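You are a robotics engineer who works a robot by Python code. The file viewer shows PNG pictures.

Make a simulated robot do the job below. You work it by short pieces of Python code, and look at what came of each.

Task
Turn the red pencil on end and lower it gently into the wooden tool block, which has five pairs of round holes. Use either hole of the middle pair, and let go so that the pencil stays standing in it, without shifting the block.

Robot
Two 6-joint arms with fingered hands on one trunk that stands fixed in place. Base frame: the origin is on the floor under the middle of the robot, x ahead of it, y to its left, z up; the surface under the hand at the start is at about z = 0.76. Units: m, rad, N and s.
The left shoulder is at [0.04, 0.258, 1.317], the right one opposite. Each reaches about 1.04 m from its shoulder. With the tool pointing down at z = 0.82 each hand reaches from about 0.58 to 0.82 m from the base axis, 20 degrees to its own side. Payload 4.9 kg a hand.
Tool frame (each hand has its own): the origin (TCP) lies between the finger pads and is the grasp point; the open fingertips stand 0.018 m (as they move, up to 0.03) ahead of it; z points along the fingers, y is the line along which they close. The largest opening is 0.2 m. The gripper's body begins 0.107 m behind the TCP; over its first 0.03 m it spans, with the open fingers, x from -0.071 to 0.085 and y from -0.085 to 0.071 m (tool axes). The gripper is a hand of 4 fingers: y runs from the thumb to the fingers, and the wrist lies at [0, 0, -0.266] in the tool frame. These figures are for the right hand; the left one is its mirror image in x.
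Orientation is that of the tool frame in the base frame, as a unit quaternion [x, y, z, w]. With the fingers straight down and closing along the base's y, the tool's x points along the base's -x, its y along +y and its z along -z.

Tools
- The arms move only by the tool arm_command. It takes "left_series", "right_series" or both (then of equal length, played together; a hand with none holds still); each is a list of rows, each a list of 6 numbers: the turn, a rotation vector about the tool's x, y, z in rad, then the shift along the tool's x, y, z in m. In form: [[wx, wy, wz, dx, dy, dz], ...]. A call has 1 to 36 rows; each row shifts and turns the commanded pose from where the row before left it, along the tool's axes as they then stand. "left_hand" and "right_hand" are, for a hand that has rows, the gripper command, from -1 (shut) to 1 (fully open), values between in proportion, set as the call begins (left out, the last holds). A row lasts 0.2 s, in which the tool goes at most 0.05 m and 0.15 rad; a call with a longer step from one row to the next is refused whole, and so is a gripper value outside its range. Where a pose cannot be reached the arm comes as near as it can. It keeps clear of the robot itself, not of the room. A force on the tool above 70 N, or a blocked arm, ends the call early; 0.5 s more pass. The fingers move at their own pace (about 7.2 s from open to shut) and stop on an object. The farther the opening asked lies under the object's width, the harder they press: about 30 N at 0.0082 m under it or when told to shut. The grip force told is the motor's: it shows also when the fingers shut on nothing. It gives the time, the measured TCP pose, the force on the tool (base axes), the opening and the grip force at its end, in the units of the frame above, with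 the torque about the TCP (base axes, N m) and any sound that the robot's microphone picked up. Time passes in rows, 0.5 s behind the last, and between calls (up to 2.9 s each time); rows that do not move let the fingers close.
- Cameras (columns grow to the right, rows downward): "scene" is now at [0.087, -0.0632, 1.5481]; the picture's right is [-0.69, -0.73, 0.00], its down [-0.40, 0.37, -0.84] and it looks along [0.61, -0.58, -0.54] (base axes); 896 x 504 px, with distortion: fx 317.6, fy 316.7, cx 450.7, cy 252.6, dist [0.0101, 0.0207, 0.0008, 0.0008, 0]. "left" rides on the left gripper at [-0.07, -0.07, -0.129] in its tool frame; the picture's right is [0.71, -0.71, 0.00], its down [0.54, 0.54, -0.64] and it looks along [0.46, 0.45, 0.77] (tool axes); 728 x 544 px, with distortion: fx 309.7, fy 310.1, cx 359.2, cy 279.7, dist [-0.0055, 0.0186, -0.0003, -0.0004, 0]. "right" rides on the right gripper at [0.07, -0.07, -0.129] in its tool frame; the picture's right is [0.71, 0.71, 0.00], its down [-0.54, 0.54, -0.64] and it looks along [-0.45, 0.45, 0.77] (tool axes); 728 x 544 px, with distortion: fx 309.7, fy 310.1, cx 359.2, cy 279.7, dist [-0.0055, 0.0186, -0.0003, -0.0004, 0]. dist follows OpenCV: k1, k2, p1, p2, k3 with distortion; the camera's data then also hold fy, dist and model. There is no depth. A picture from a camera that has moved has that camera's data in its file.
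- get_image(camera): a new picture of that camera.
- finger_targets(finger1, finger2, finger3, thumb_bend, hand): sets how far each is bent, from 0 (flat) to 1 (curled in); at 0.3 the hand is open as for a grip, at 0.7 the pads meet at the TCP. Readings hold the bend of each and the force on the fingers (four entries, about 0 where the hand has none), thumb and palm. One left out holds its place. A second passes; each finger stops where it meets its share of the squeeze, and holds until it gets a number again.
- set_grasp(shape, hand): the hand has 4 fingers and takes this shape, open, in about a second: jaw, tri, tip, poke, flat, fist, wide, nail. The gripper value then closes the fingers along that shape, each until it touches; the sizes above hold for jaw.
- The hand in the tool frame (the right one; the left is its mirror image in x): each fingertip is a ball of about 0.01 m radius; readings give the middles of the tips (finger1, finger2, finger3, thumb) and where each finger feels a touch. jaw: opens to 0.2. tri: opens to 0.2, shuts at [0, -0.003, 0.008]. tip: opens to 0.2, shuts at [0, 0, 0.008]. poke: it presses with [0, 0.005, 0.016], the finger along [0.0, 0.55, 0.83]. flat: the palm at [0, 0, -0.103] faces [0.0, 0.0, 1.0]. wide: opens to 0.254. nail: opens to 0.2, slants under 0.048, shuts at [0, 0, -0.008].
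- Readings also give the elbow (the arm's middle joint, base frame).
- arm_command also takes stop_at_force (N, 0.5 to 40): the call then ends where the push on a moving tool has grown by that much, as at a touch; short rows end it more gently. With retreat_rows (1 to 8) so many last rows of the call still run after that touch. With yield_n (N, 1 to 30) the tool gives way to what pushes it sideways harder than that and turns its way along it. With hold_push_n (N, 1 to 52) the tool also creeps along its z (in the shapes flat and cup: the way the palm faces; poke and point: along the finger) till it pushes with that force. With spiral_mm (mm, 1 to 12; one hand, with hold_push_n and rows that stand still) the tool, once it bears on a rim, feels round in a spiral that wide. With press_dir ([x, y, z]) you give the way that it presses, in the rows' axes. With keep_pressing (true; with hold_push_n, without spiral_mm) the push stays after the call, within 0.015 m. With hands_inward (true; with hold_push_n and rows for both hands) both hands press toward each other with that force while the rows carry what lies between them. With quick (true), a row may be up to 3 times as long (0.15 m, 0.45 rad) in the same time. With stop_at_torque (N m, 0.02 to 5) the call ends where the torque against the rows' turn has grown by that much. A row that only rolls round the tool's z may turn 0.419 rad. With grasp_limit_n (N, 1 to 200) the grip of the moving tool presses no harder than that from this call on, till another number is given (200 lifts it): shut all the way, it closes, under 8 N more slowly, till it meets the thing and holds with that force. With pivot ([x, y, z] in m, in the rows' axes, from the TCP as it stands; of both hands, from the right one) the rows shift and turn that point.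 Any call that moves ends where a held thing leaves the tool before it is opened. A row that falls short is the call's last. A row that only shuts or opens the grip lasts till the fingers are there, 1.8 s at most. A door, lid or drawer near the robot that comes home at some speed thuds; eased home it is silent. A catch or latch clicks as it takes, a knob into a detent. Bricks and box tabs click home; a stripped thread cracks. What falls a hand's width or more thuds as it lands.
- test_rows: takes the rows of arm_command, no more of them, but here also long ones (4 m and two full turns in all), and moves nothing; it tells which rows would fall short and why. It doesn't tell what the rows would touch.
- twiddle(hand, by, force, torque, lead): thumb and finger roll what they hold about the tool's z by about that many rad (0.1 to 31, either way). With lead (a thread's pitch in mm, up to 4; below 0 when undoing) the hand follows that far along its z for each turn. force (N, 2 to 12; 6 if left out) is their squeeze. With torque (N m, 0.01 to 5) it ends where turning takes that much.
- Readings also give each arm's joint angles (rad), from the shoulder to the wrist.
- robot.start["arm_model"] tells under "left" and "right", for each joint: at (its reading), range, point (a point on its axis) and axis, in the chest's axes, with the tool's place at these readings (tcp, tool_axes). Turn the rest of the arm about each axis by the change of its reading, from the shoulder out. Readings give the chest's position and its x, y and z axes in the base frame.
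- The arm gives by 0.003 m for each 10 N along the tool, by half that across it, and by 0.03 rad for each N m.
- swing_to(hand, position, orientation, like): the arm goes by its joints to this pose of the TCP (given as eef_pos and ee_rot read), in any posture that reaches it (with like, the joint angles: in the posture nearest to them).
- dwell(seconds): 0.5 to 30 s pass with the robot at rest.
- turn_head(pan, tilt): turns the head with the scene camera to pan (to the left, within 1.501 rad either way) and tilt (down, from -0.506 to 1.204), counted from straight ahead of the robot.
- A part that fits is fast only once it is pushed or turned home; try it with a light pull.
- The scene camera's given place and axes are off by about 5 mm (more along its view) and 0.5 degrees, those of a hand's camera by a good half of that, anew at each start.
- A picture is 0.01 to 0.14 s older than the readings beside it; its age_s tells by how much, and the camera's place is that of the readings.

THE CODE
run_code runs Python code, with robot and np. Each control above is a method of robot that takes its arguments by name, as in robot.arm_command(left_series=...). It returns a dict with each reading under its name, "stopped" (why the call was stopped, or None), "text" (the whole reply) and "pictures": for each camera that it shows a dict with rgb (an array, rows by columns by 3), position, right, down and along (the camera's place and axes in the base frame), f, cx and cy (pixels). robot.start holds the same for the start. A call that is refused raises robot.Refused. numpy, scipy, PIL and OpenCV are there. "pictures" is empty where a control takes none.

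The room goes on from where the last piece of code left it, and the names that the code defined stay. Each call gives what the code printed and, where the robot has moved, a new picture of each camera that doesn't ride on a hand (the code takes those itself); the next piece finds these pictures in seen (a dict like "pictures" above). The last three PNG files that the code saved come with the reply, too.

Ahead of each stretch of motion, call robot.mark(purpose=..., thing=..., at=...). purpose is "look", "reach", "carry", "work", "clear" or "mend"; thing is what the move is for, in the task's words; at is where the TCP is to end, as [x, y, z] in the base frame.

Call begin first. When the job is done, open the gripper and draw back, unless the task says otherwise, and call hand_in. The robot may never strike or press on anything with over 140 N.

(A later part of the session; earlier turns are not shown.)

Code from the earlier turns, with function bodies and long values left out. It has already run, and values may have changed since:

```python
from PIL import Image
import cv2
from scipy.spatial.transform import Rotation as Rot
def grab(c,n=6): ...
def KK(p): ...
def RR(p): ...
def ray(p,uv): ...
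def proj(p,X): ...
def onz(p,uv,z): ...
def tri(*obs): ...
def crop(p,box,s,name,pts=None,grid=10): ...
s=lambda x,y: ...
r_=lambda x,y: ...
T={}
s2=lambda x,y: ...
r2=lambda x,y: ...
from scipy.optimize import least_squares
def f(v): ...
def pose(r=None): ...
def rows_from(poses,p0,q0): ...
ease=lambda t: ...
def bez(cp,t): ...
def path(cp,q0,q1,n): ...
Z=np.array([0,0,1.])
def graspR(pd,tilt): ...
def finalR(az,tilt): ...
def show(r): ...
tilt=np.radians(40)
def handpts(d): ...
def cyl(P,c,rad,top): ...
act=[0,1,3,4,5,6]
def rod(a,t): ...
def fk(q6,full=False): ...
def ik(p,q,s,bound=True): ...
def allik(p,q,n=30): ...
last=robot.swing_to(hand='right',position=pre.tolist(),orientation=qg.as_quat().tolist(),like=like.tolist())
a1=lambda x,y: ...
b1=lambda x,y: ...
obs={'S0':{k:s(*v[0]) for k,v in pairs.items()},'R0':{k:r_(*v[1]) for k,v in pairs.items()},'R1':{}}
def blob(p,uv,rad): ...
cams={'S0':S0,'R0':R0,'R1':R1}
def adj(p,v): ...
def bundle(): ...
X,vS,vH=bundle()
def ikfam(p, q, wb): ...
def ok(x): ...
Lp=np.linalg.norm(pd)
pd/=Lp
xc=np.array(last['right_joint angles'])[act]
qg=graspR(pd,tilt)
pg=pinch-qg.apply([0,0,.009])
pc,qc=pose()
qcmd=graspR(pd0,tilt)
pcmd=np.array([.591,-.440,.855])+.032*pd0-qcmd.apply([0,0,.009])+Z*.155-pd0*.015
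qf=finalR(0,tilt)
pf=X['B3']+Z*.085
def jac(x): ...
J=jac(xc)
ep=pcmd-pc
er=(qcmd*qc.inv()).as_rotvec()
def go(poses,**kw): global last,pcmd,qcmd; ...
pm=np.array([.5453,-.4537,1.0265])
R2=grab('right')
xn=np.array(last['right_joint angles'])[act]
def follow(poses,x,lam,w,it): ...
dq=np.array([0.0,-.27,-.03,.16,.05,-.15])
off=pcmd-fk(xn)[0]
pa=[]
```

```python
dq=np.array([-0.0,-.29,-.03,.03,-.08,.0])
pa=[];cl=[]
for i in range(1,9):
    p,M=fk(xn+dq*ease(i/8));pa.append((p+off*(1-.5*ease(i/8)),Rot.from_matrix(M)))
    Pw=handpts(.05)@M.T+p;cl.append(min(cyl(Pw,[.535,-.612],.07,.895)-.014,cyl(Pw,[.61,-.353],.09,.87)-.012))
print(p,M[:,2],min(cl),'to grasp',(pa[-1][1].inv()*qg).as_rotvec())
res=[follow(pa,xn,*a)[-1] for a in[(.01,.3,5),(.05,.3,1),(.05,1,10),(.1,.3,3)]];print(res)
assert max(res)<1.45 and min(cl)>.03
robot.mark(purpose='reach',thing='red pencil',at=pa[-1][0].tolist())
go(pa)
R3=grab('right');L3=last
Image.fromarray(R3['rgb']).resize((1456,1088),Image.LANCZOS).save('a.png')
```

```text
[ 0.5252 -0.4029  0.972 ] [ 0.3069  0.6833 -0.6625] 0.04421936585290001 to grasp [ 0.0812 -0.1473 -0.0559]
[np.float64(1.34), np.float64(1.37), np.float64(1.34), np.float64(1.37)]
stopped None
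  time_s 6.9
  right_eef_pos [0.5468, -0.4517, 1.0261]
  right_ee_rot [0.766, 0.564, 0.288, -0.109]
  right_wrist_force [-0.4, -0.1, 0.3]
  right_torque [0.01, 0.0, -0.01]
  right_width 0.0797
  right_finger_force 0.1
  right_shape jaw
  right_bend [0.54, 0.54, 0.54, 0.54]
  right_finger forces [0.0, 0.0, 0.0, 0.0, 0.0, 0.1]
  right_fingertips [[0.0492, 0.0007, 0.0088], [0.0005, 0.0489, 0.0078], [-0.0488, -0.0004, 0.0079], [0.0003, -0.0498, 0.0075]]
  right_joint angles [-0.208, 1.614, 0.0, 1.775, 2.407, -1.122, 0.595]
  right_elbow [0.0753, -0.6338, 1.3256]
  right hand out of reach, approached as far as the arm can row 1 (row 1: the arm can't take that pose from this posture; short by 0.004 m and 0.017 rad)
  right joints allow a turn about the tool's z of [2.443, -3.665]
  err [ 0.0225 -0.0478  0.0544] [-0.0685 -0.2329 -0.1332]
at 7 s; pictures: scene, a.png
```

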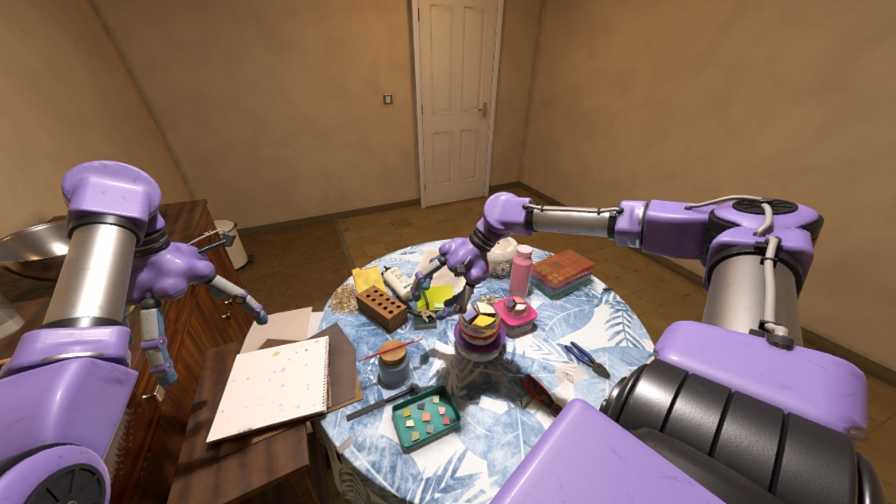

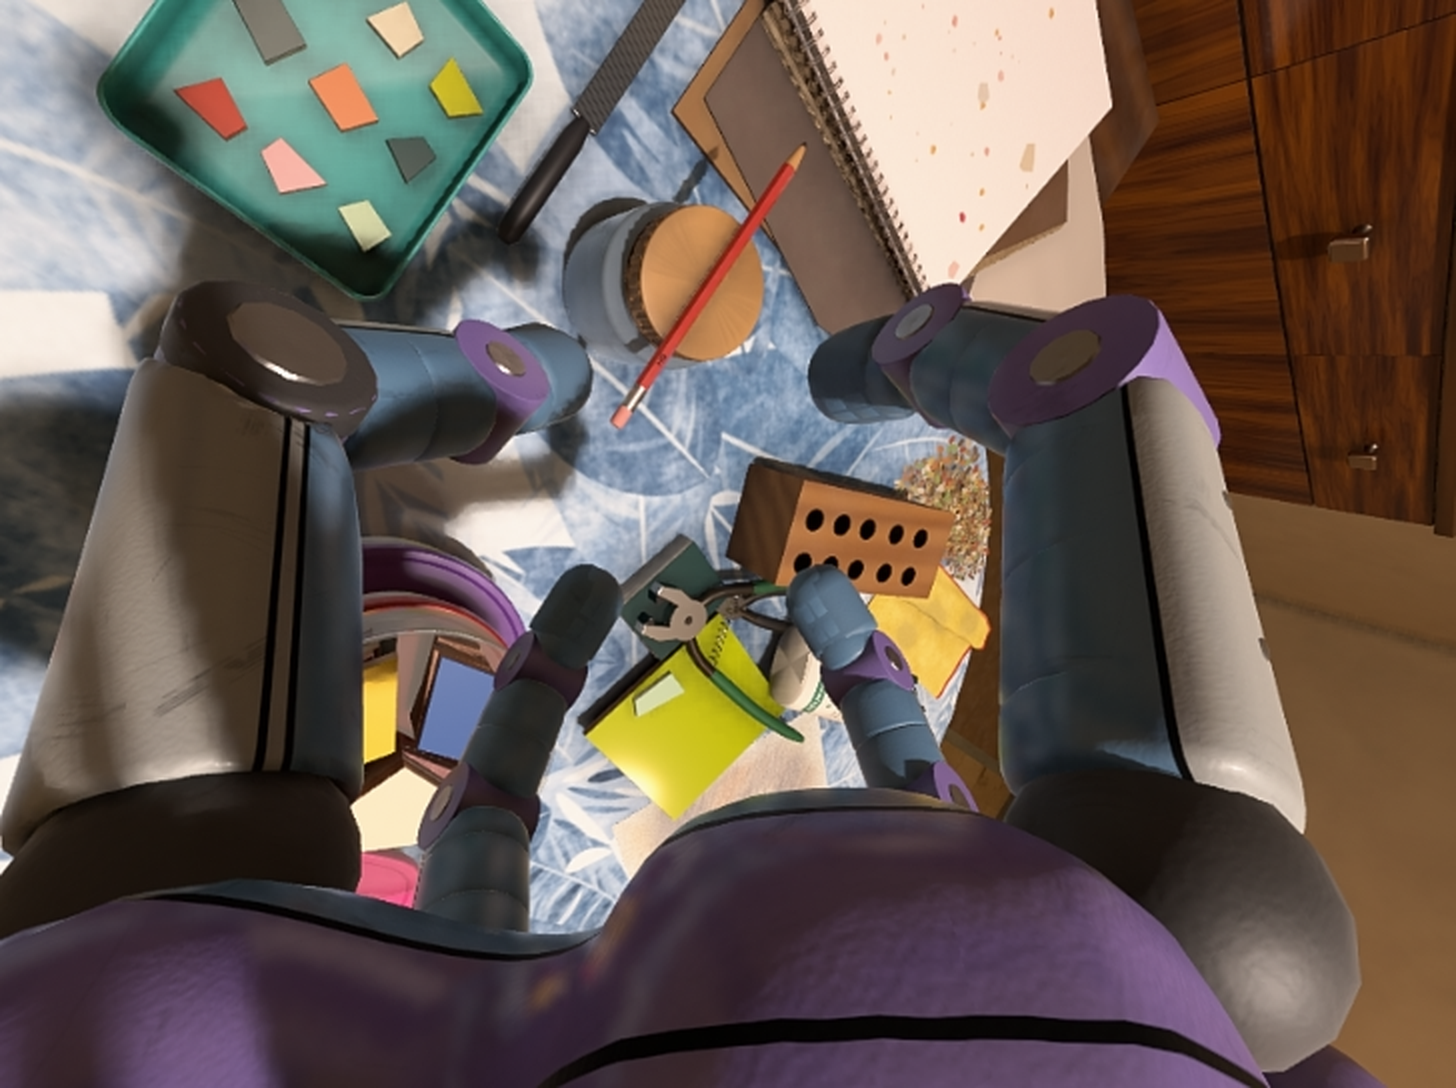

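```python
r=robot.test_rows(right_series=[[0]*6]);print(r['text'])
pc,qc=pose();print('meas',qc.apply(last['right_fingertips'])+pc,'\npm',qc.apply(last['right_fingertips'])+pm)
pcmd,qcmd=pc,qc
off=pc-fk(xn)[0];dR=qc*Rot.from_matrix(fk(xn)[1]).inv();print(off,dR.as_rotvec())
for inn in(0,.0005,.001,.002,.003):
  for n in (4,8):
    pa=[]
    for i in range(1,n+1):
        p,M,pts=fk(xn+dq*i/n,1);fa=pts[4]-pts[2];fa/=np.linalg.norm(fa);pa.append((p+off+inn*fa,dR*Rot.from_matrix(M)))
    print(inn,n,robot.test_rows(right_series=rows_from(pa+[(pg+Z*.06,qg),(pg,qg)],pcmd,qcmd))['text'].split('\n')[0],[float(follow(pa,xn,*a)[-1]) for a in[(.01,.3,5),(.05,.3,1),(.05,1,10),(.1,.3,3)]])
```

```text
every row is in reach
right fingertips at the last pose, as now bent (base frame): [[0.56, -0.41, 1.047], [0.596, -0.466, 1.027], [0.54, -0.488, 0.992], [0.504, -0.432, 1.011]]
meas [[ 0.56   -0.4082  1.0468]
 [ 0.5947 -0.4641  1.0278]
 [ 0.5393 -0.4868  0.9921]
 [ 0.5031 -0.4308  1.0123]] 
pm [[ 0.5585 -0.4102  1.0472]
 [ 0.5932 -0.4661  1.0282]
 [ 0.5378 -0.4888  0.9925]
 [ 0.5016 -0.4328  1.0127]]
[-0.0003  0.     -0.0011] [-0.0008 -0.0004  0.0024]
0 4 every row is in reach [1.32, 1.38, 1.32, 1.38]
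0 8 every row is in reach [1.32, 1.36, 1.32, 1.36]
0.0005 4 every row is in reach [1.83, 1.37, 1.31, 1.38]
0.0005 8 every row is in reach [1.83, 1.35, 1.31, 1.36]
0.001 4 every row is in reach [1.84, 1.37, 1.31, 1.37]
0.001 8 every row is in reach [1.84, 1.35, 1.31, 1.35]
0.002 4 every row is in reach [1.85, 1.36, 1.29, 1.36]
0.002 8 every row is in reach [1.85, 1.33, 1.85, 1.34]
0.003 4 every row is in reach [1.86, 1.36, 1.28, 1.36]
0.003 8 every row is in reach [1.86, 1.32, 1.86, 1.32]
at 7 s; pictures: scene
```

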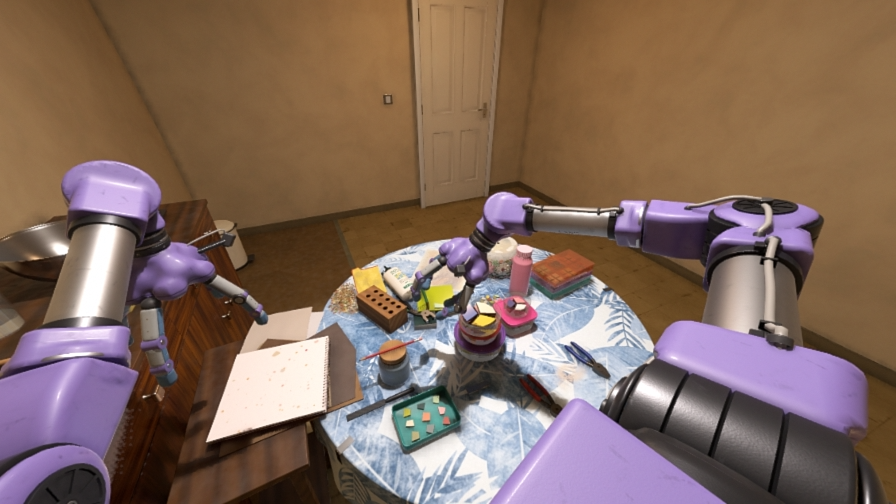

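```python
n=5;pa=[]
for i in range(1,n+1):
    p,M=fk(xn+dq*i/n);pa.append((p+off,dR*Rot.from_matrix(M)))
t=robot.test_rows(right_series=rows_from(pa+[(pg+Z*.06,qg),(pg,qg)],pcmd,qcmd))['text'];print(t)
assert t.startswith('every')
robot.mark(purpose='reach',thing='red pencil',at=pa[-1][0].tolist())
go(pa)
R3=grab('right');L3=last
Image.fromarray(R3['rgb']).resize((1456,1088),Image.LANCZOS).save('a.png')
```

```text
every row is in reach
right fingertips at the last pose, as now bent (base frame): [[0.608, -0.371, 0.895], [0.643, -0.422, 0.863], [0.585, -0.442, 0.832], [0.549, -0.391, 0.863]]
stopped None
  time_s 8.3
  right_eef_pos [0.5266, -0.4027, 0.9701]
  right_ee_rot [0.76, 0.505, 0.347, -0.215]
  right_wrist_force [-0.3, -1.0, -0.5]
  right_torque [-0.01, -0.02, 0.02]
  right_width 0.0798
  right_finger_force 0.1
  right_shape jaw
  right_bend [0.54, 0.54, 0.54, 0.54]
  right_finger forces [0.0, 0.0, 0.0, 0.1, 0.1, 0.0]
  right_fingertips [[0.0501, 0.0006, 0.0085], [0.0003, 0.0503, 0.0084], [-0.0488, -0.0004, 0.0079], [0.0003, -0.0498, 0.0075]]
  right_joint angles [-0.209, 1.323, 0.0, 1.749, 2.424, -1.194, 0.597]
  right_elbow [0.0531, -0.6193, 1.2195]
  right joints allow a turn about the tool's z of [2.269, -3.491]
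  err [ 0.0017  0.0001 -0.0008] [-0.0067 -0.005   0.0008]
at 8 s; pictures: scene, a.png
```

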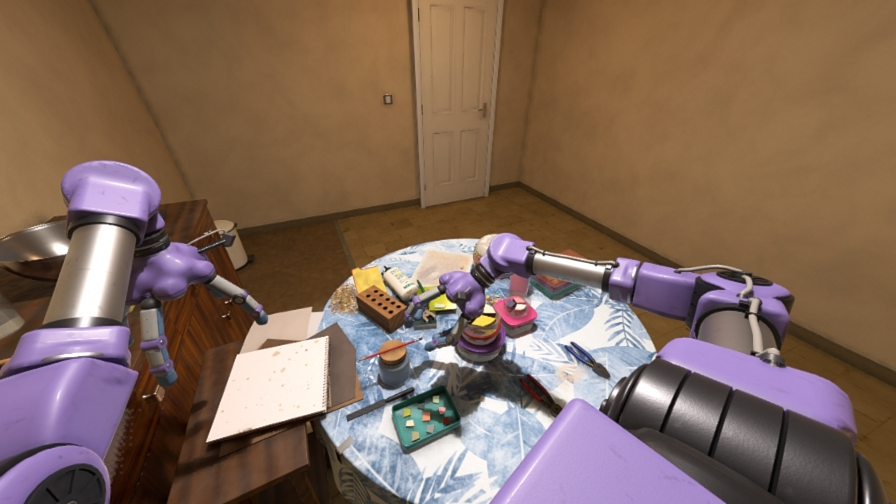

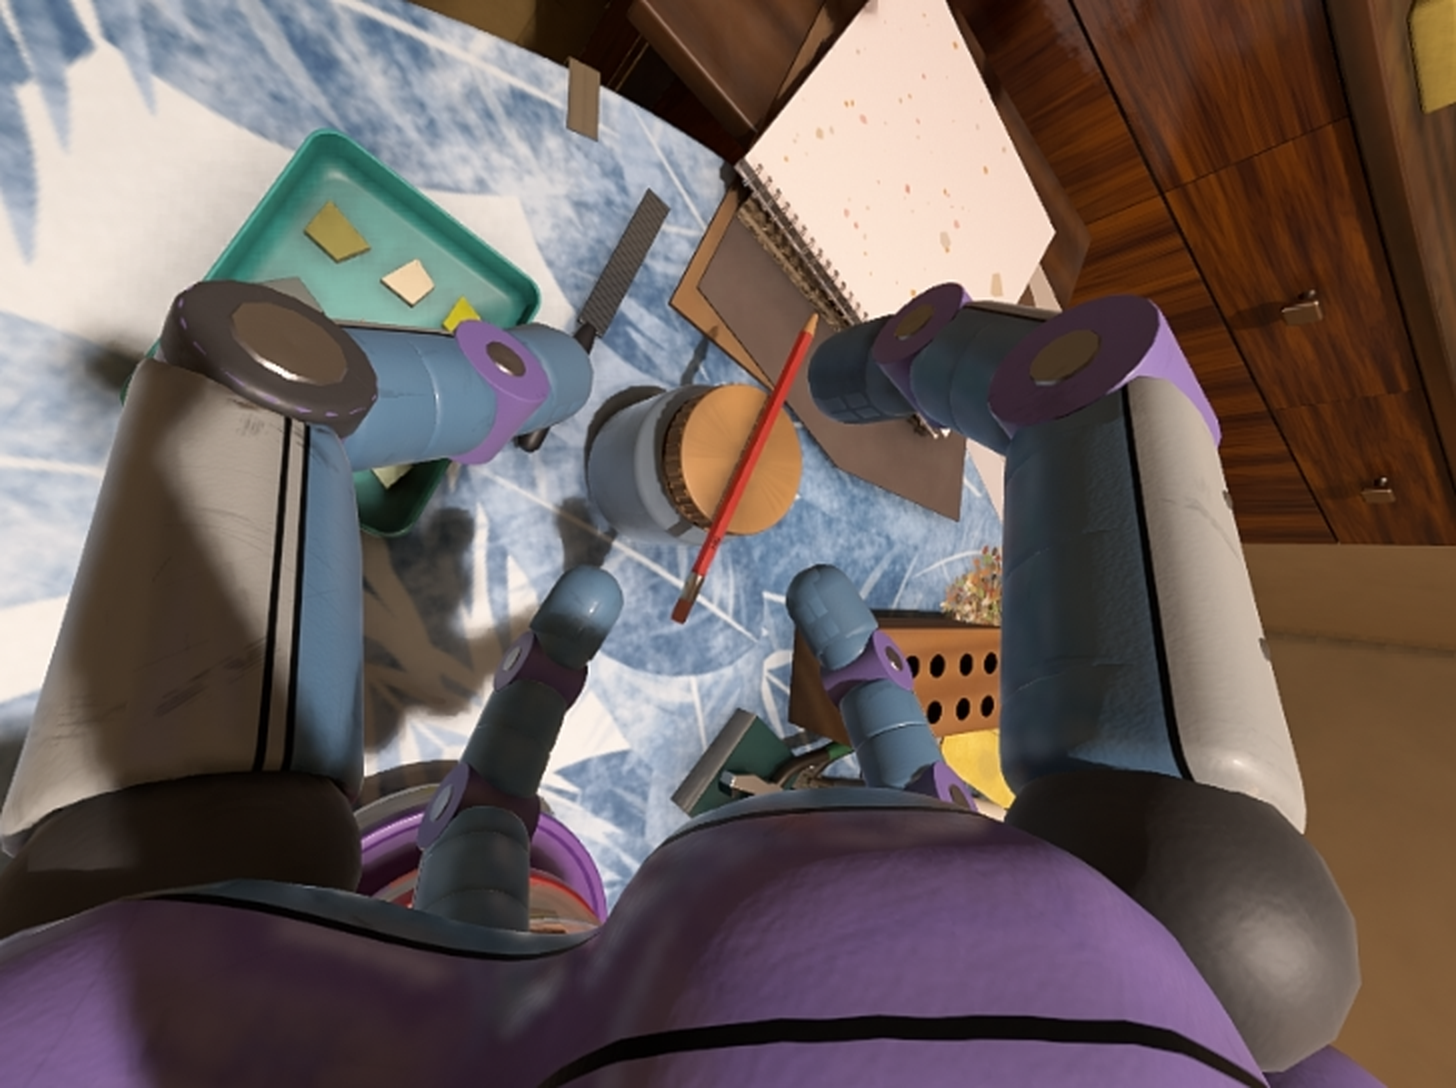

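```python
def toolcam(p,r):
    P_,Q=pose(r);c=adj(p,vH);c['position']=Q.inv().apply(c['position']-P_)
    for k in('right','down','along'):c[k]=Q.inv().apply(c[k])
    return c
tc=toolcam(R3,L3)
for nm,uv in dict(f3mid=(478,812),f3dist=(542,672),f3tip=(590,598),f1mid=(1100,385),f1dist=(925,350)).items():
    o,d=ray(tc,(uv[0]/2-.25,uv[1]/2-.25));print(nm,o-d*o[1]/d[1])
pre=pg+Z*.05-pd*.025
pa=path([pcmd,pre+Z*.04,pre],qcmd,qg,8)
for p,q in pa+path([pre,pg],qg,qg,4):
    Pw=q.apply(handpts(.05))+p;rel=Pw-X['eraser'];dist=np.linalg.norm(rel-np.outer(np.clip(rel@pd,0,Lp),pd),axis=1).min()
    print(p,round(cyl(Pw,[.535,-.612],.07,.895)-.014,3),round(dist-.014,3))
print([[float(b) for b in follow(pa,np.array(last['right_joint angles'])[act],*a)] for a in[(.01,.3,5),(.05,.3,1),(.1,.3,3)]])
print(robot.test_rows(right_series=rows_from(pa+[(pg,qg)],pcmd,qcmd))['text'])
```

```text
f3mid [-0.0824  0.     -0.0459]
f3dist [-0.0674  0.     -0.0082]
f3tip [-0.0487  0.      0.0095]
f1mid [ 0.0824  0.     -0.0446]
f1dist [ 0.0664  0.     -0.0024]
[ 0.5301 -0.4054  0.9699] 0.071 0.071
[ 0.5427 -0.4116  0.9667] 0.062 0.059
[ 0.5578 -0.4191  0.961 ] 0.052 0.046
[ 0.5712 -0.4257  0.9525] 0.043 0.034
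[ 0.5805 -0.4303  0.9422] 0.034 0.024
[ 0.5851 -0.4326  0.9316] 0.027 0.017
[ 0.5865 -0.4332  0.9231] 0.022 0.013
[ 0.5866 -0.4333  0.9198] 0.02 0.012
[ 0.5878 -0.4296  0.9119] 0.021 0.006
[ 0.5904 -0.4214  0.8948] 0.02 0.005
[ 0.593  -0.4132  0.8776] 0.02 0.015
[ 0.5942 -0.4095  0.8698] 0.02 0.01
[[1.25, 1.13, 1.02, 0.94, 0.88, 0.83, 0.81, 0.8], [1.3, 1.21, 1.07, 0.96, 0.89, 0.84, 0.81, 0.8], [1.3, 1.21, 1.07, 0.96, 0.88, 0.84, 0.81, 0.8]]
every row is in reach
right fingertips at the last pose, as now bent (base frame): [[0.608, -0.37, 0.895], [0.644, -0.422, 0.863], [0.585, -0.442, 0.832], [0.549, -0.391, 0.863]]
at 8 s; pictures: scene
```

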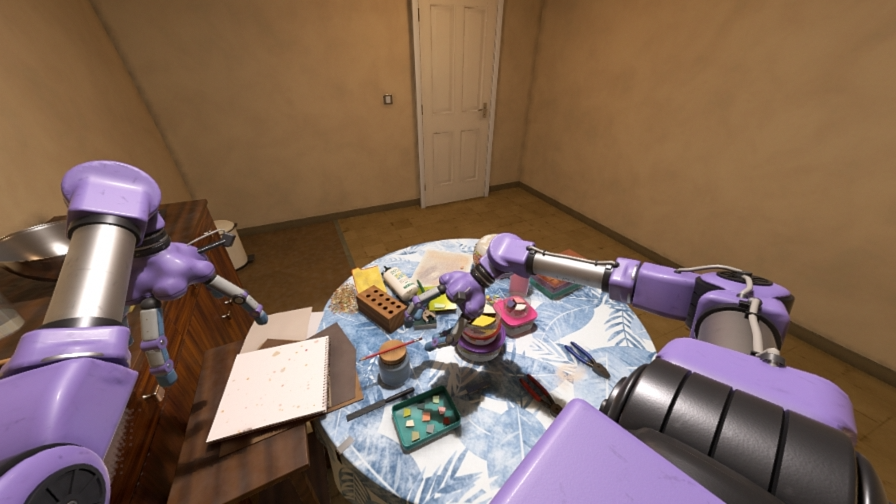

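```python
robot.mark(purpose='reach',thing='red pencil',at=pre.tolist())
go(pa)
R4=grab('right');L4=last
Image.fromarray(R4['rgb']).resize((1456,1088),Image.LANCZOS).save('a.png')
crop(R3,(320,145,430,320),6,'b.png')
crop(R4,(300,60,480,280),5,'c.png',proj(adj(R4,vH),np.array([X[k] for k in('eraser','tip','lid')])))
```

```text
stopped None
  time_s 10.4
  right_eef_pos [0.5864, -0.4353, 0.9211]
  right_ee_rot [0.76, 0.555, 0.275, -0.199]
  right_wrist_force [-0.6, -0.3, -0.3]
  right_torque [0.0, -0.03, -0.01]
  right_width 0.0798
  right_finger_force 0.0
  right_shape jaw
  right_bend [0.54, 0.54, 0.54, 0.54]
  right_finger forces [0.0, 0.1, 0.0, 0.0, 0.0, 0.0]
  right_fingertips [[0.0501, 0.0006, 0.0085], [0.0003, 0.0503, 0.0084], [-0.0504, -0.0002, 0.0087], [0.0003, -0.0498, 0.0075]]
  right_joint angles [0.284, 0.812, 0.0, 1.415, 2.084, -1.927, 0.883]
  right_elbow [0.1439, -0.5272, 1.0784]
  right joints allow a turn about the tool's z of [2.094, -3.84]
  err [-0.0002 -0.002   0.0013] [-0.0032 -0.0058 -0.0005]
at 10 s; pictures: scene, a.png, b.png, c.png
```

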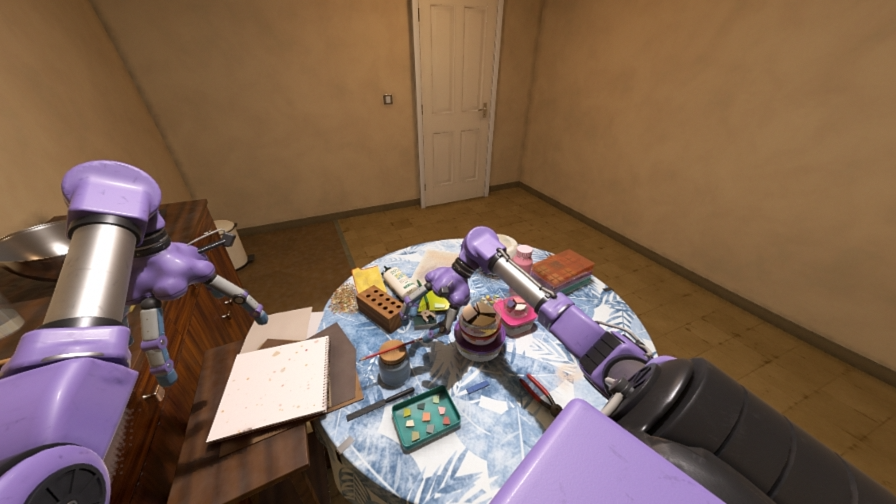

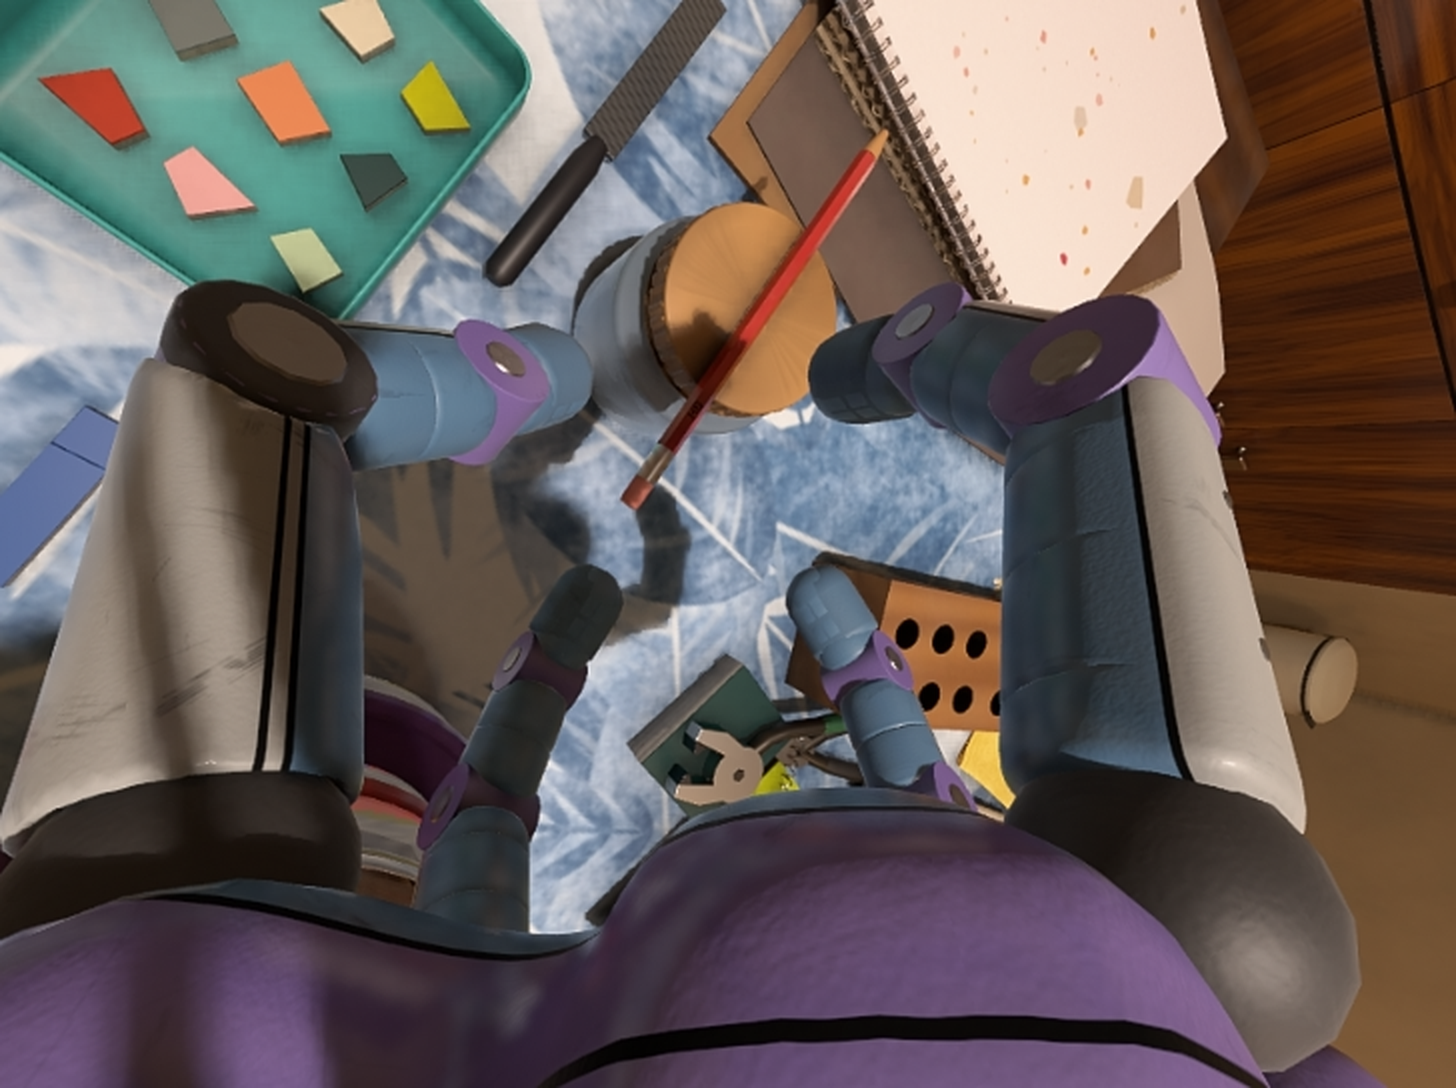

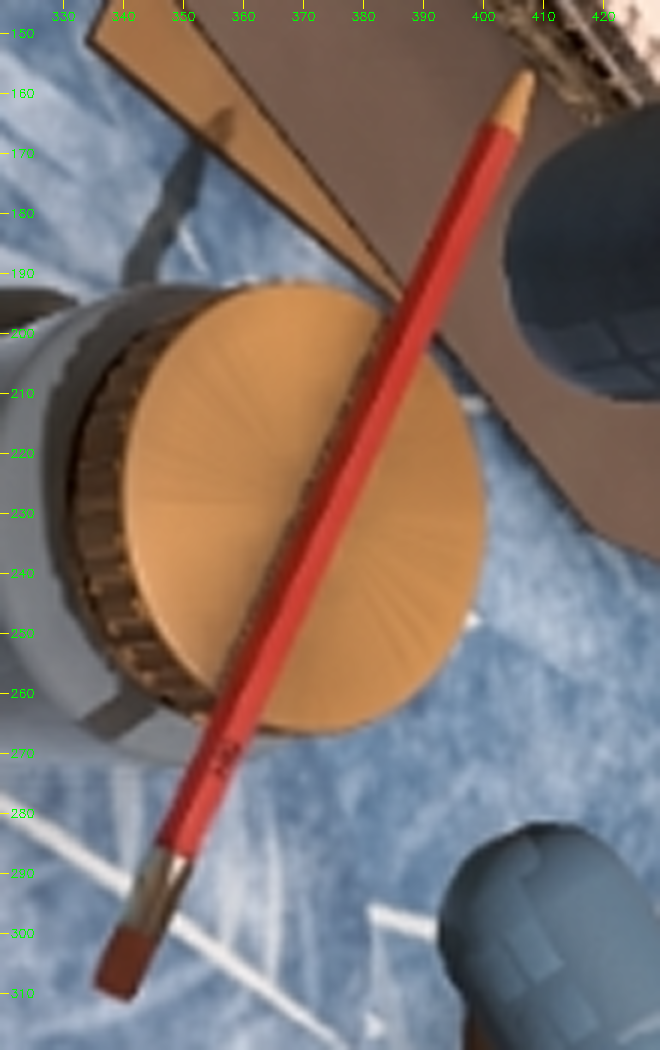

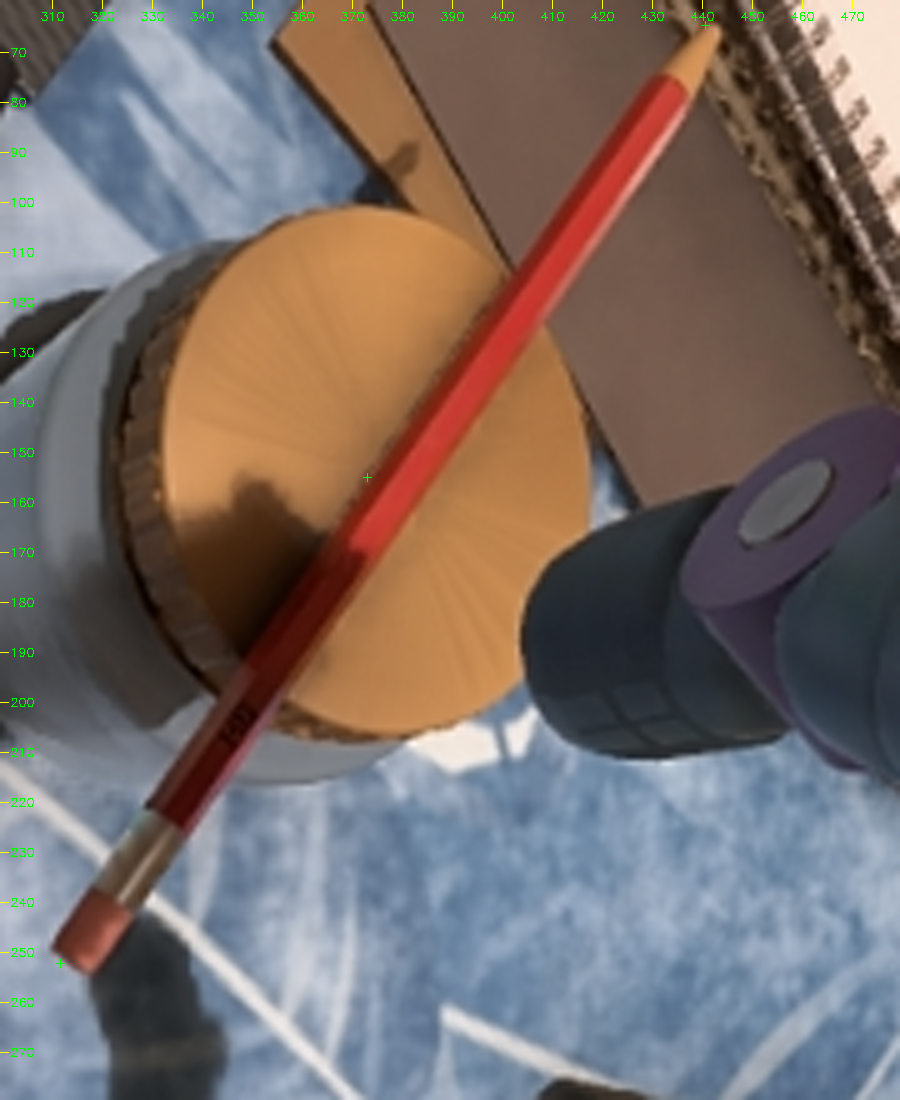

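```python
cams.update(R2=R2,R3=R3,R4=R4)
c3=lambda x,y:(320+x/6-.5,145+y/6-.5);c4=lambda x,y:(300+x/5-.5,60+y/5-.5)
obs['R2']={}
obs['R3']=dict(eraser=c3(111,994),ferr=c3(175,855),cone=c3(501,129),lid=c3(305,508))
obs['R4']=dict(eraser=c4(72,962),ferr=c4(166,819),cone=c4(678,88),lid=c4(376,470))
for c,ks in dict(R2=['B1','B2','B3','B4','B5','A4','A5'],R3=['B3','B4','A4'],R4=['B1','B2','B3','A3']).items():
    for k in ks:
        u=proj(adj(cams[c],vH),X[k])[0];obs[c][k]=blob(cams[c],u,10 if c=='R4' else 8);print(c,k,np.round(np.array(obs[c][k])-u,1),end=';')
print()
# extra table-plane matches through rectified views
def rect(p,z=.76,res=.001):
    xs=np.arange(.3,.95,res);ys=np.arange(-.7,-.1,res);G=np.stack(np.meshgrid(xs,ys),-1);W=np.concatenate([G,np.full(G.shape[:2]+(1,),z)],-1)
    uv=proj(p,W.reshape(-1,3)).reshape(G.shape).astype(np.float32)
    return cv2.remap(cv2.cvtColor(p['rgb'],cv2.COLOR_RGB2GRAY),uv[...,0],uv[...,1],cv2.INTER_CUBIC),uv
RC={c:rect(adj(cams[c],vS if c[0]=='S' else vH)) for c in cams}
ref=RC['R2'][0];fe=cv2.goodFeaturesToTrack(ref,200,.02,14)[:,0].astype(int);nn=0;h=10
for x,y in fe:
    if min(x,y)<20 or x>=ref.shape[1]-20 or y>=ref.shape[0]-20:continue
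    tp=ref[y-h:y+h+1,x-h:x+h+1];got={'R2':tuple(RC['R2'][1][y,x])}
    for c in cams:
        if c=='R2':continue
        m=cv2.matchTemplate(RC[c][0][y-h-7:y+h+8,x-h-7:x+h+8],tp,cv2.TM_CCOEFF_NORMED);j,i=np.unravel_index(m.argmax(),m.shape)
        if m.max()>.93 and 0<i<14 and 0<j<14:
            dx=.5*(m[j,i-1]-m[j,i+1])/(m[j,i-1]-2*m[j,i]+m[j,i+1]);dy=.5*(m[j-1,i]-m[j+1,i])/(m[j-1,i]-2*m[j,i]+m[j+1,i])
            got[c]=tuple(proj(adj(cams[c],vS if c[0]=='S' else vH),np.array([.3+(x+i-7+dx)*.001,-.7+(y+j-7+dy)*.001,.76]))[0])
    if len(got)>=4 and 'R0' in got and nn<35:
        Xp,e=tri(*[(adj(cams[c],vS if c[0]=='S' else vH),u) for c,u in got.items()])
        if max(e)<.003:
            k='f%d'%nn;nn+=1;T[k]=Xp
            for c,u in got.items():obs[c][k]=u
print(nn)
T.update(X)
X,vS,vH=bundle()
print('table z',np.round(sorted(X[k][2] for k in X if k[0]=='f' and k!='ferr'),3))
tc=toolcam(R4,L4);crop(R4,(230,140,460,340),5,'a.png',proj(tc,np.array(L4['right_fingertips'])))
print(proj(tc,np.array(L4['right_fingertips'])))
```

```text
R2 B1 [-0.1 -0.8];R2 B2 [-0.2 -0.8];R2 B3 [-0.1 -0.8];R2 B4 [-0.1 -0.8];R2 B5 [-0.1 -0.8];R2 A4 [-0.1 -0.8];R2 A5 [-0.1 -0.7];R3 B3 [ 0.4 -1. ];R3 B4 [ 0.4 -0.9];R3 A4 [ 0.3 -0.9];R4 B1 [ 1.9 -0.1];R4 B2 [ 1.8 -0.2];R4 B3 [ 1.8 -0.2];R4 A3 [ 1.8 -0.1];
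14
rms 0.3812994474334282 scene [ 0.0037  0.0054 -0.0046  0.0031  0.0001 -0.0011] hand [-0.0021  0.0078  0.0035  0.0042  0.0024  0.002 ]
A3 [ 0.827  -0.4783  0.8289] [0.0017 0.0007 0.0021]
B3 [ 0.8238 -0.4456  0.8289] [0.0017 0.0007 0.0021]
c1 [ 0.7546 -0.5043  0.8275] [0.0027 0.0009 0.0033]
c2 [ 0.7454 -0.4273  0.8291] [0.0025 0.0009 0.0032]
c3 [ 0.9212 -0.4104  0.8276] [0.004  0.0011 0.0034]
c4 [ 0.9255 -0.4858  0.83  ] [0.0043 0.0011 0.0036]
b1 [ 0.7531 -0.5032  0.7619] [0.0028 0.001  0.0039]
b2 [ 0.7455 -0.4275  0.7625] [0.0026 0.001  0.0037]
eraser [ 0.5867 -0.4343  0.864 ] [0.0012 0.0007 0.0022]
ferr [ 0.5917 -0.4122  0.8684] [0.0013 0.0008 0.0024]
cone [ 0.6343 -0.2835  0.867 ] [0.0015 0.0012 0.0022]
tip [ 0.6397 -0.2683  0.8641] [0.0015 0.0013 0.0022]
lid [ 0.6097 -0.3532  0.8611] [0.0014 0.001  0.0023]
table z [0.76  0.76  0.76  0.76  0.76  0.761 0.761 0.762 0.762 0.762 0.762 0.764
 0.765 0.768]
[[422.9932 189.9268]
 [407.3776 299.2899]
 [290.5687 299.506 ]
 [270.2693 190.0377]]
at 10 s; pictures: a.png
```

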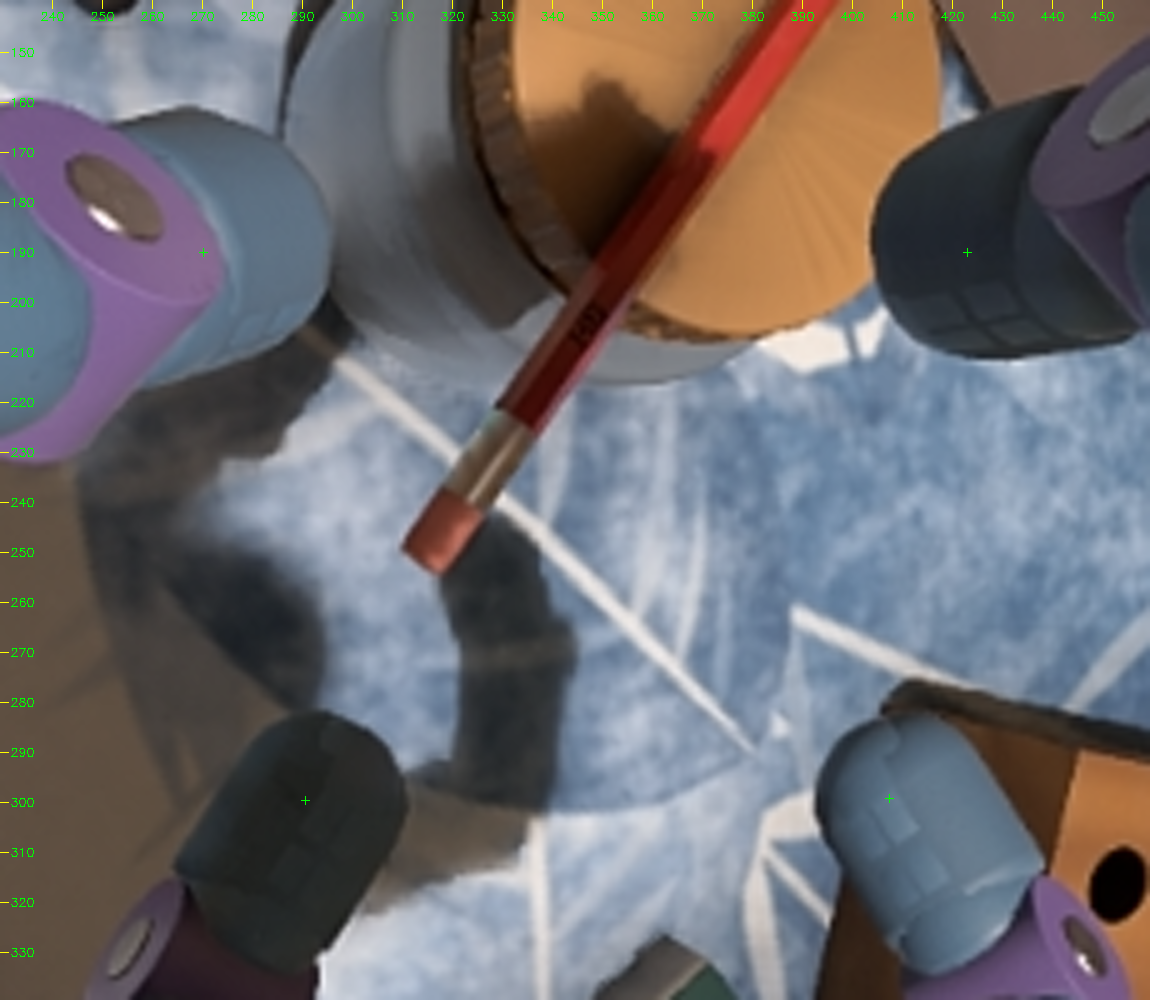

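```python
tipobs=np.array([[425.7,189],[410,299],[293.7,299.2],[272.8,189]])
def bundle():
    keys=list(T);nc=len(cams);names=list(cams)
    P4,Q4=pose(L4);W4=Q4.apply(L4['right_fingertips'])+P4
    def mk(v): return {c:adj(adj(cams[c],v[:6] if c[0]=='S' else v[6:12]),v[12+6*i:18+6*i]) for i,c in enumerate(names)}
    def f(v):
        C=mk(v);X=dict(zip(keys,v[12+6*nc:].reshape(-1,3)));r=[v[:3]/.006,v[3:6]/.004,v[6:9]/.005,v[9:12]/.003,v[12:12+6*nc]/np.tile([.001]*3+[.0005]*3,nc)]
        for c in names:
            ks=list(obs[c]);w=np.array([.25 if k[0] in 'AB' else .6 for k in ks])[:,None]
            r.append(((proj(C[c],np.array([X[k] for k in ks]))-np.array([obs[c][k] for k in ks]))/w).ravel())
        zs=np.array([X[k][2] for k in keys if k[0] in 'AB']);r.append((zs-zs.mean())/.0002)
        zs=np.array([X[k][2] for k in('eraser','tip')]);r.append((zs-zs.mean())/.0005)
        r.append(((proj(adj(R4,v[6:12]),W4)-tipobs)/[1,2.]).ravel())
        return np.concatenate(r)
    o=least_squares(f,np.r_[vS,vH,np.zeros(6*nc),np.array([T[k] for k in keys]).ravel()],x_scale=.002)
    sd=np.sqrt(np.diag(np.linalg.inv(o.jac.T@o.jac)))[12+6*nc:].reshape(-1,3)
    X=dict(zip(keys,o.x[12+6*nc:].reshape(-1,3)))
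    print('rms',np.sqrt(np.mean(o.fun**2)),'scene',o.x[:6],'hand',o.x[6:12])
    for k,e in zip(keys,sd):
        if k in('A3','B3','b1','eraser','ferr','cone','tip','lid'):print(k,X[k],e)
    return X,o.x[:6],o.x[6:12],mk(o.x)
T.update(X);X,vS,vH,C=bundle()
print('table z',np.round(sorted(X[k][2] for k in X if k[0]=='f' and k!='ferr'),3))
# centre line of the red barrel in each view
def centreline(p,a,b,ts,hw=9):
    out=[];im=p['rgb'].astype(np.float32);d=(b-a)/np.linalg.norm(b-a);nn=np.array([-d[1],d[0]]);ss=np.arange(-hw,hw,.1)
    for t in ts:
        c=a+(b-a)*t;uv=(c+ss[:,None]*nn).astype(np.float32);v=cv2.remap(im,uv[None,:,0],uv[None,:,1],cv2.INTER_LINEAR)[0]
        m=(v[:,0]>1.75*v[:,1])&(v[:,1]<v[:,2]+22)
        if m.sum()>15:out.append((c+nn*(ss[m].min()+ss[m].max())/2,ss[m].max()-ss[m].min()))
    return out
LN={}
for c in('R0','R1','R2','R3','R4'):
    a,b=proj(C[c],np.array([X['eraser'],X['tip']]));LN[c]=centreline(cams[c],a,b,[.18,.2,.22,.24,.8,.82,.84,.86]);print(c,[round(w,1) for _,w in LN[c]])
def fl(v):
    A=np.array([v[0],X['eraser'][1],v[2]]);B=np.array([v[1],X['tip'][1],v[2]]);r=[]
    for c in LN:
        for u,_ in LN[c]:
            o,d=ray(C[c],u);n=np.cross(B-A,d);r.append((o-A)@n/np.linalg.norm(n))
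    return r
o=least_squares(fl,[.587,.64,.865],x_scale=.001);print(o.x,np.std(o.fun))
```

```text
rms 0.3736628116636827 scene [ 0.0035  0.0053 -0.0046  0.0037  0.0003 -0.001 ] hand [-0.0011  0.0093  0.0042  0.0027  0.0028  0.0022]
A3 [ 0.8264 -0.4786  0.8285] [0.0015 0.0007 0.0017]
B3 [ 0.8233 -0.446   0.8285] [0.0015 0.0006 0.0017]
b1 [ 0.7526 -0.5034  0.7615] [0.0027 0.0009 0.0037]
eraser [ 0.5861 -0.4347  0.8635] [0.0009 0.0006 0.0018]
ferr [ 0.5911 -0.4126  0.8678] [0.001  0.0006 0.002 ]
cone [ 0.6337 -0.2839  0.8666] [0.0012 0.0011 0.0018]
tip [ 0.6392 -0.2686  0.8636] [0.0013 0.0011 0.0018]
lid [ 0.6091 -0.3537  0.8606] [0.0011 0.0009 0.002 ]
table z [0.759 0.759 0.76  0.76  0.76  0.76  0.76  0.761 0.761 0.761 0.762 0.763
 0.765 0.768]
R0 [np.float64(4.8), np.float64(4.7), np.float64(4.8), np.float64(7.8), np.float64(5.6), np.float64(5.4), np.float64(5.2), np.float64(4.5)]
R1 [np.float64(7.5), np.float64(7.6), np.float64(7.6), np.float64(7.5), np.float64(8.9), np.float64(8.7), np.float64(8.5), np.float64(8.7)]
R2 [np.float64(6.4), np.float64(6.7), np.float64(6.5), np.float64(6.4), np.float64(8.3), np.float64(8.1), np.float64(8.1), np.float64(7.9)]
R3 [np.float64(6.3), np.float64(6.4), np.float64(6.6), np.float64(6.4), np.float64(7.7), np.float64(7.7), np.float64(7.8), np.float64(7.6)]
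R4 [np.float64(7.9), np.float64(8.0), np.float64(8.2), np.float64(7.0), np.float64(9.8), np.float64(9.4), np.float64(9.0), np.float64(9.0)]
[0.5857 0.6392 0.8641] 0.00022782573053756585
at 10 s; pictures: none, as the robot has not moved
```

```python
Er=np.array([.5857,-.4347,.8641]);Tp=np.array([.6392,-.2686,.8641]);pd=(Tp-Er)/np.linalg.norm(Tp-Er)
pinch=Er+.031*pd;qg=graspR(pd,tilt);pg=pinch-qg.apply([0,0,.008])
pcmd,qcmd=pose()
pa=path([pcmd,pg+Z*.016-pd*.019,pg],qcmd,qg,7)
robot.mark(purpose='reach',thing='red pencil',at=pg.tolist())
go(pa)
last=robot.finger_targets(finger2=.64,thumb_bend=.64,hand='right');show(last)
R5=grab('right');L5=last
Image.fromarray(R5['rgb']).resize((1456,1088),Image.LANCZOS).save('a.png')
P_,Q=pose();crop(R5,(280,80,520,300),5,'b.png',proj(adj(R5,vH),np.vstack([Er,pinch,Tp,Q.apply(last['right_fingertips'])+P_])))
print('pinch in tool',Q.inv().apply(pinch-P_))
```

```text
stopped None
  time_s 12.1
  right_eef_pos [0.5956, -0.409, 0.8674]
  right_ee_rot [0.757, 0.554, 0.278, -0.205]
  right_wrist_force [-0.4, 0.1, 0.6]
  right_torque [-0.03, -0.01, 0.02]
  right_width 0.0798
  right_finger_force 0.1
  right_shape jaw
  right_bend [0.54, 0.54, 0.54, 0.54]
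  right_finger forces [0.0, 0.0, 0.0, 0.0, 0.0, 0.0]
  right_fingertips [[0.0501, 0.0006, 0.0085], [0.0003, 0.0503, 0.0084], [-0.0504, -0.0002, 0.0087], [0.0003, -0.0498, 0.0075]]
  right_joint angles [0.283, 0.696, 0.0, 1.351, 1.965, -1.883, 0.803]
  right_elbow [0.1523, -0.497, 1.05]
  right joints allow a turn about the tool's z of [2.094, -3.665]
  err [ 0.002   0.0011 -0.0028] [ 0.0052  0.0075 -0.0025]
stopped None
  time_s 13.4
  right_eef_pos [0.5956, -0.4092, 0.8674]
  right_ee_rot [0.757, 0.554, 0.278, -0.205]
  right_wrist_force [-0.7, 0.4, 0.1]
  right_mean force [0.27, 0.15, -0.24]
  right_torque [0.01, 0.03, 0.0]
  right_width 0.0407
  right_finger_force 0.0
  right_shape fingers
  right_bend [0.54, 0.58, 0.54, 0.64]
  right_finger forces [0.0, 0.1, 0.1, 0.0, 0.0, 0.1]
  right_fingertips [[0.0501, 0.0006, 0.0085], [0.0004, 0.037, 0.0109], [-0.0504, -0.0002, 0.0087], [-0.0004, -0.0246, 0.0076]]
  right_joint angles [0.283, 0.696, 0.0, 1.353, 1.965, -1.883, 0.805]
  right_elbow [0.1493, -0.4978, 1.048]
pinch in tool [ 0.0007 -0.0016  0.0049]
at 13 s; pictures: scene, a.png, b.png
```

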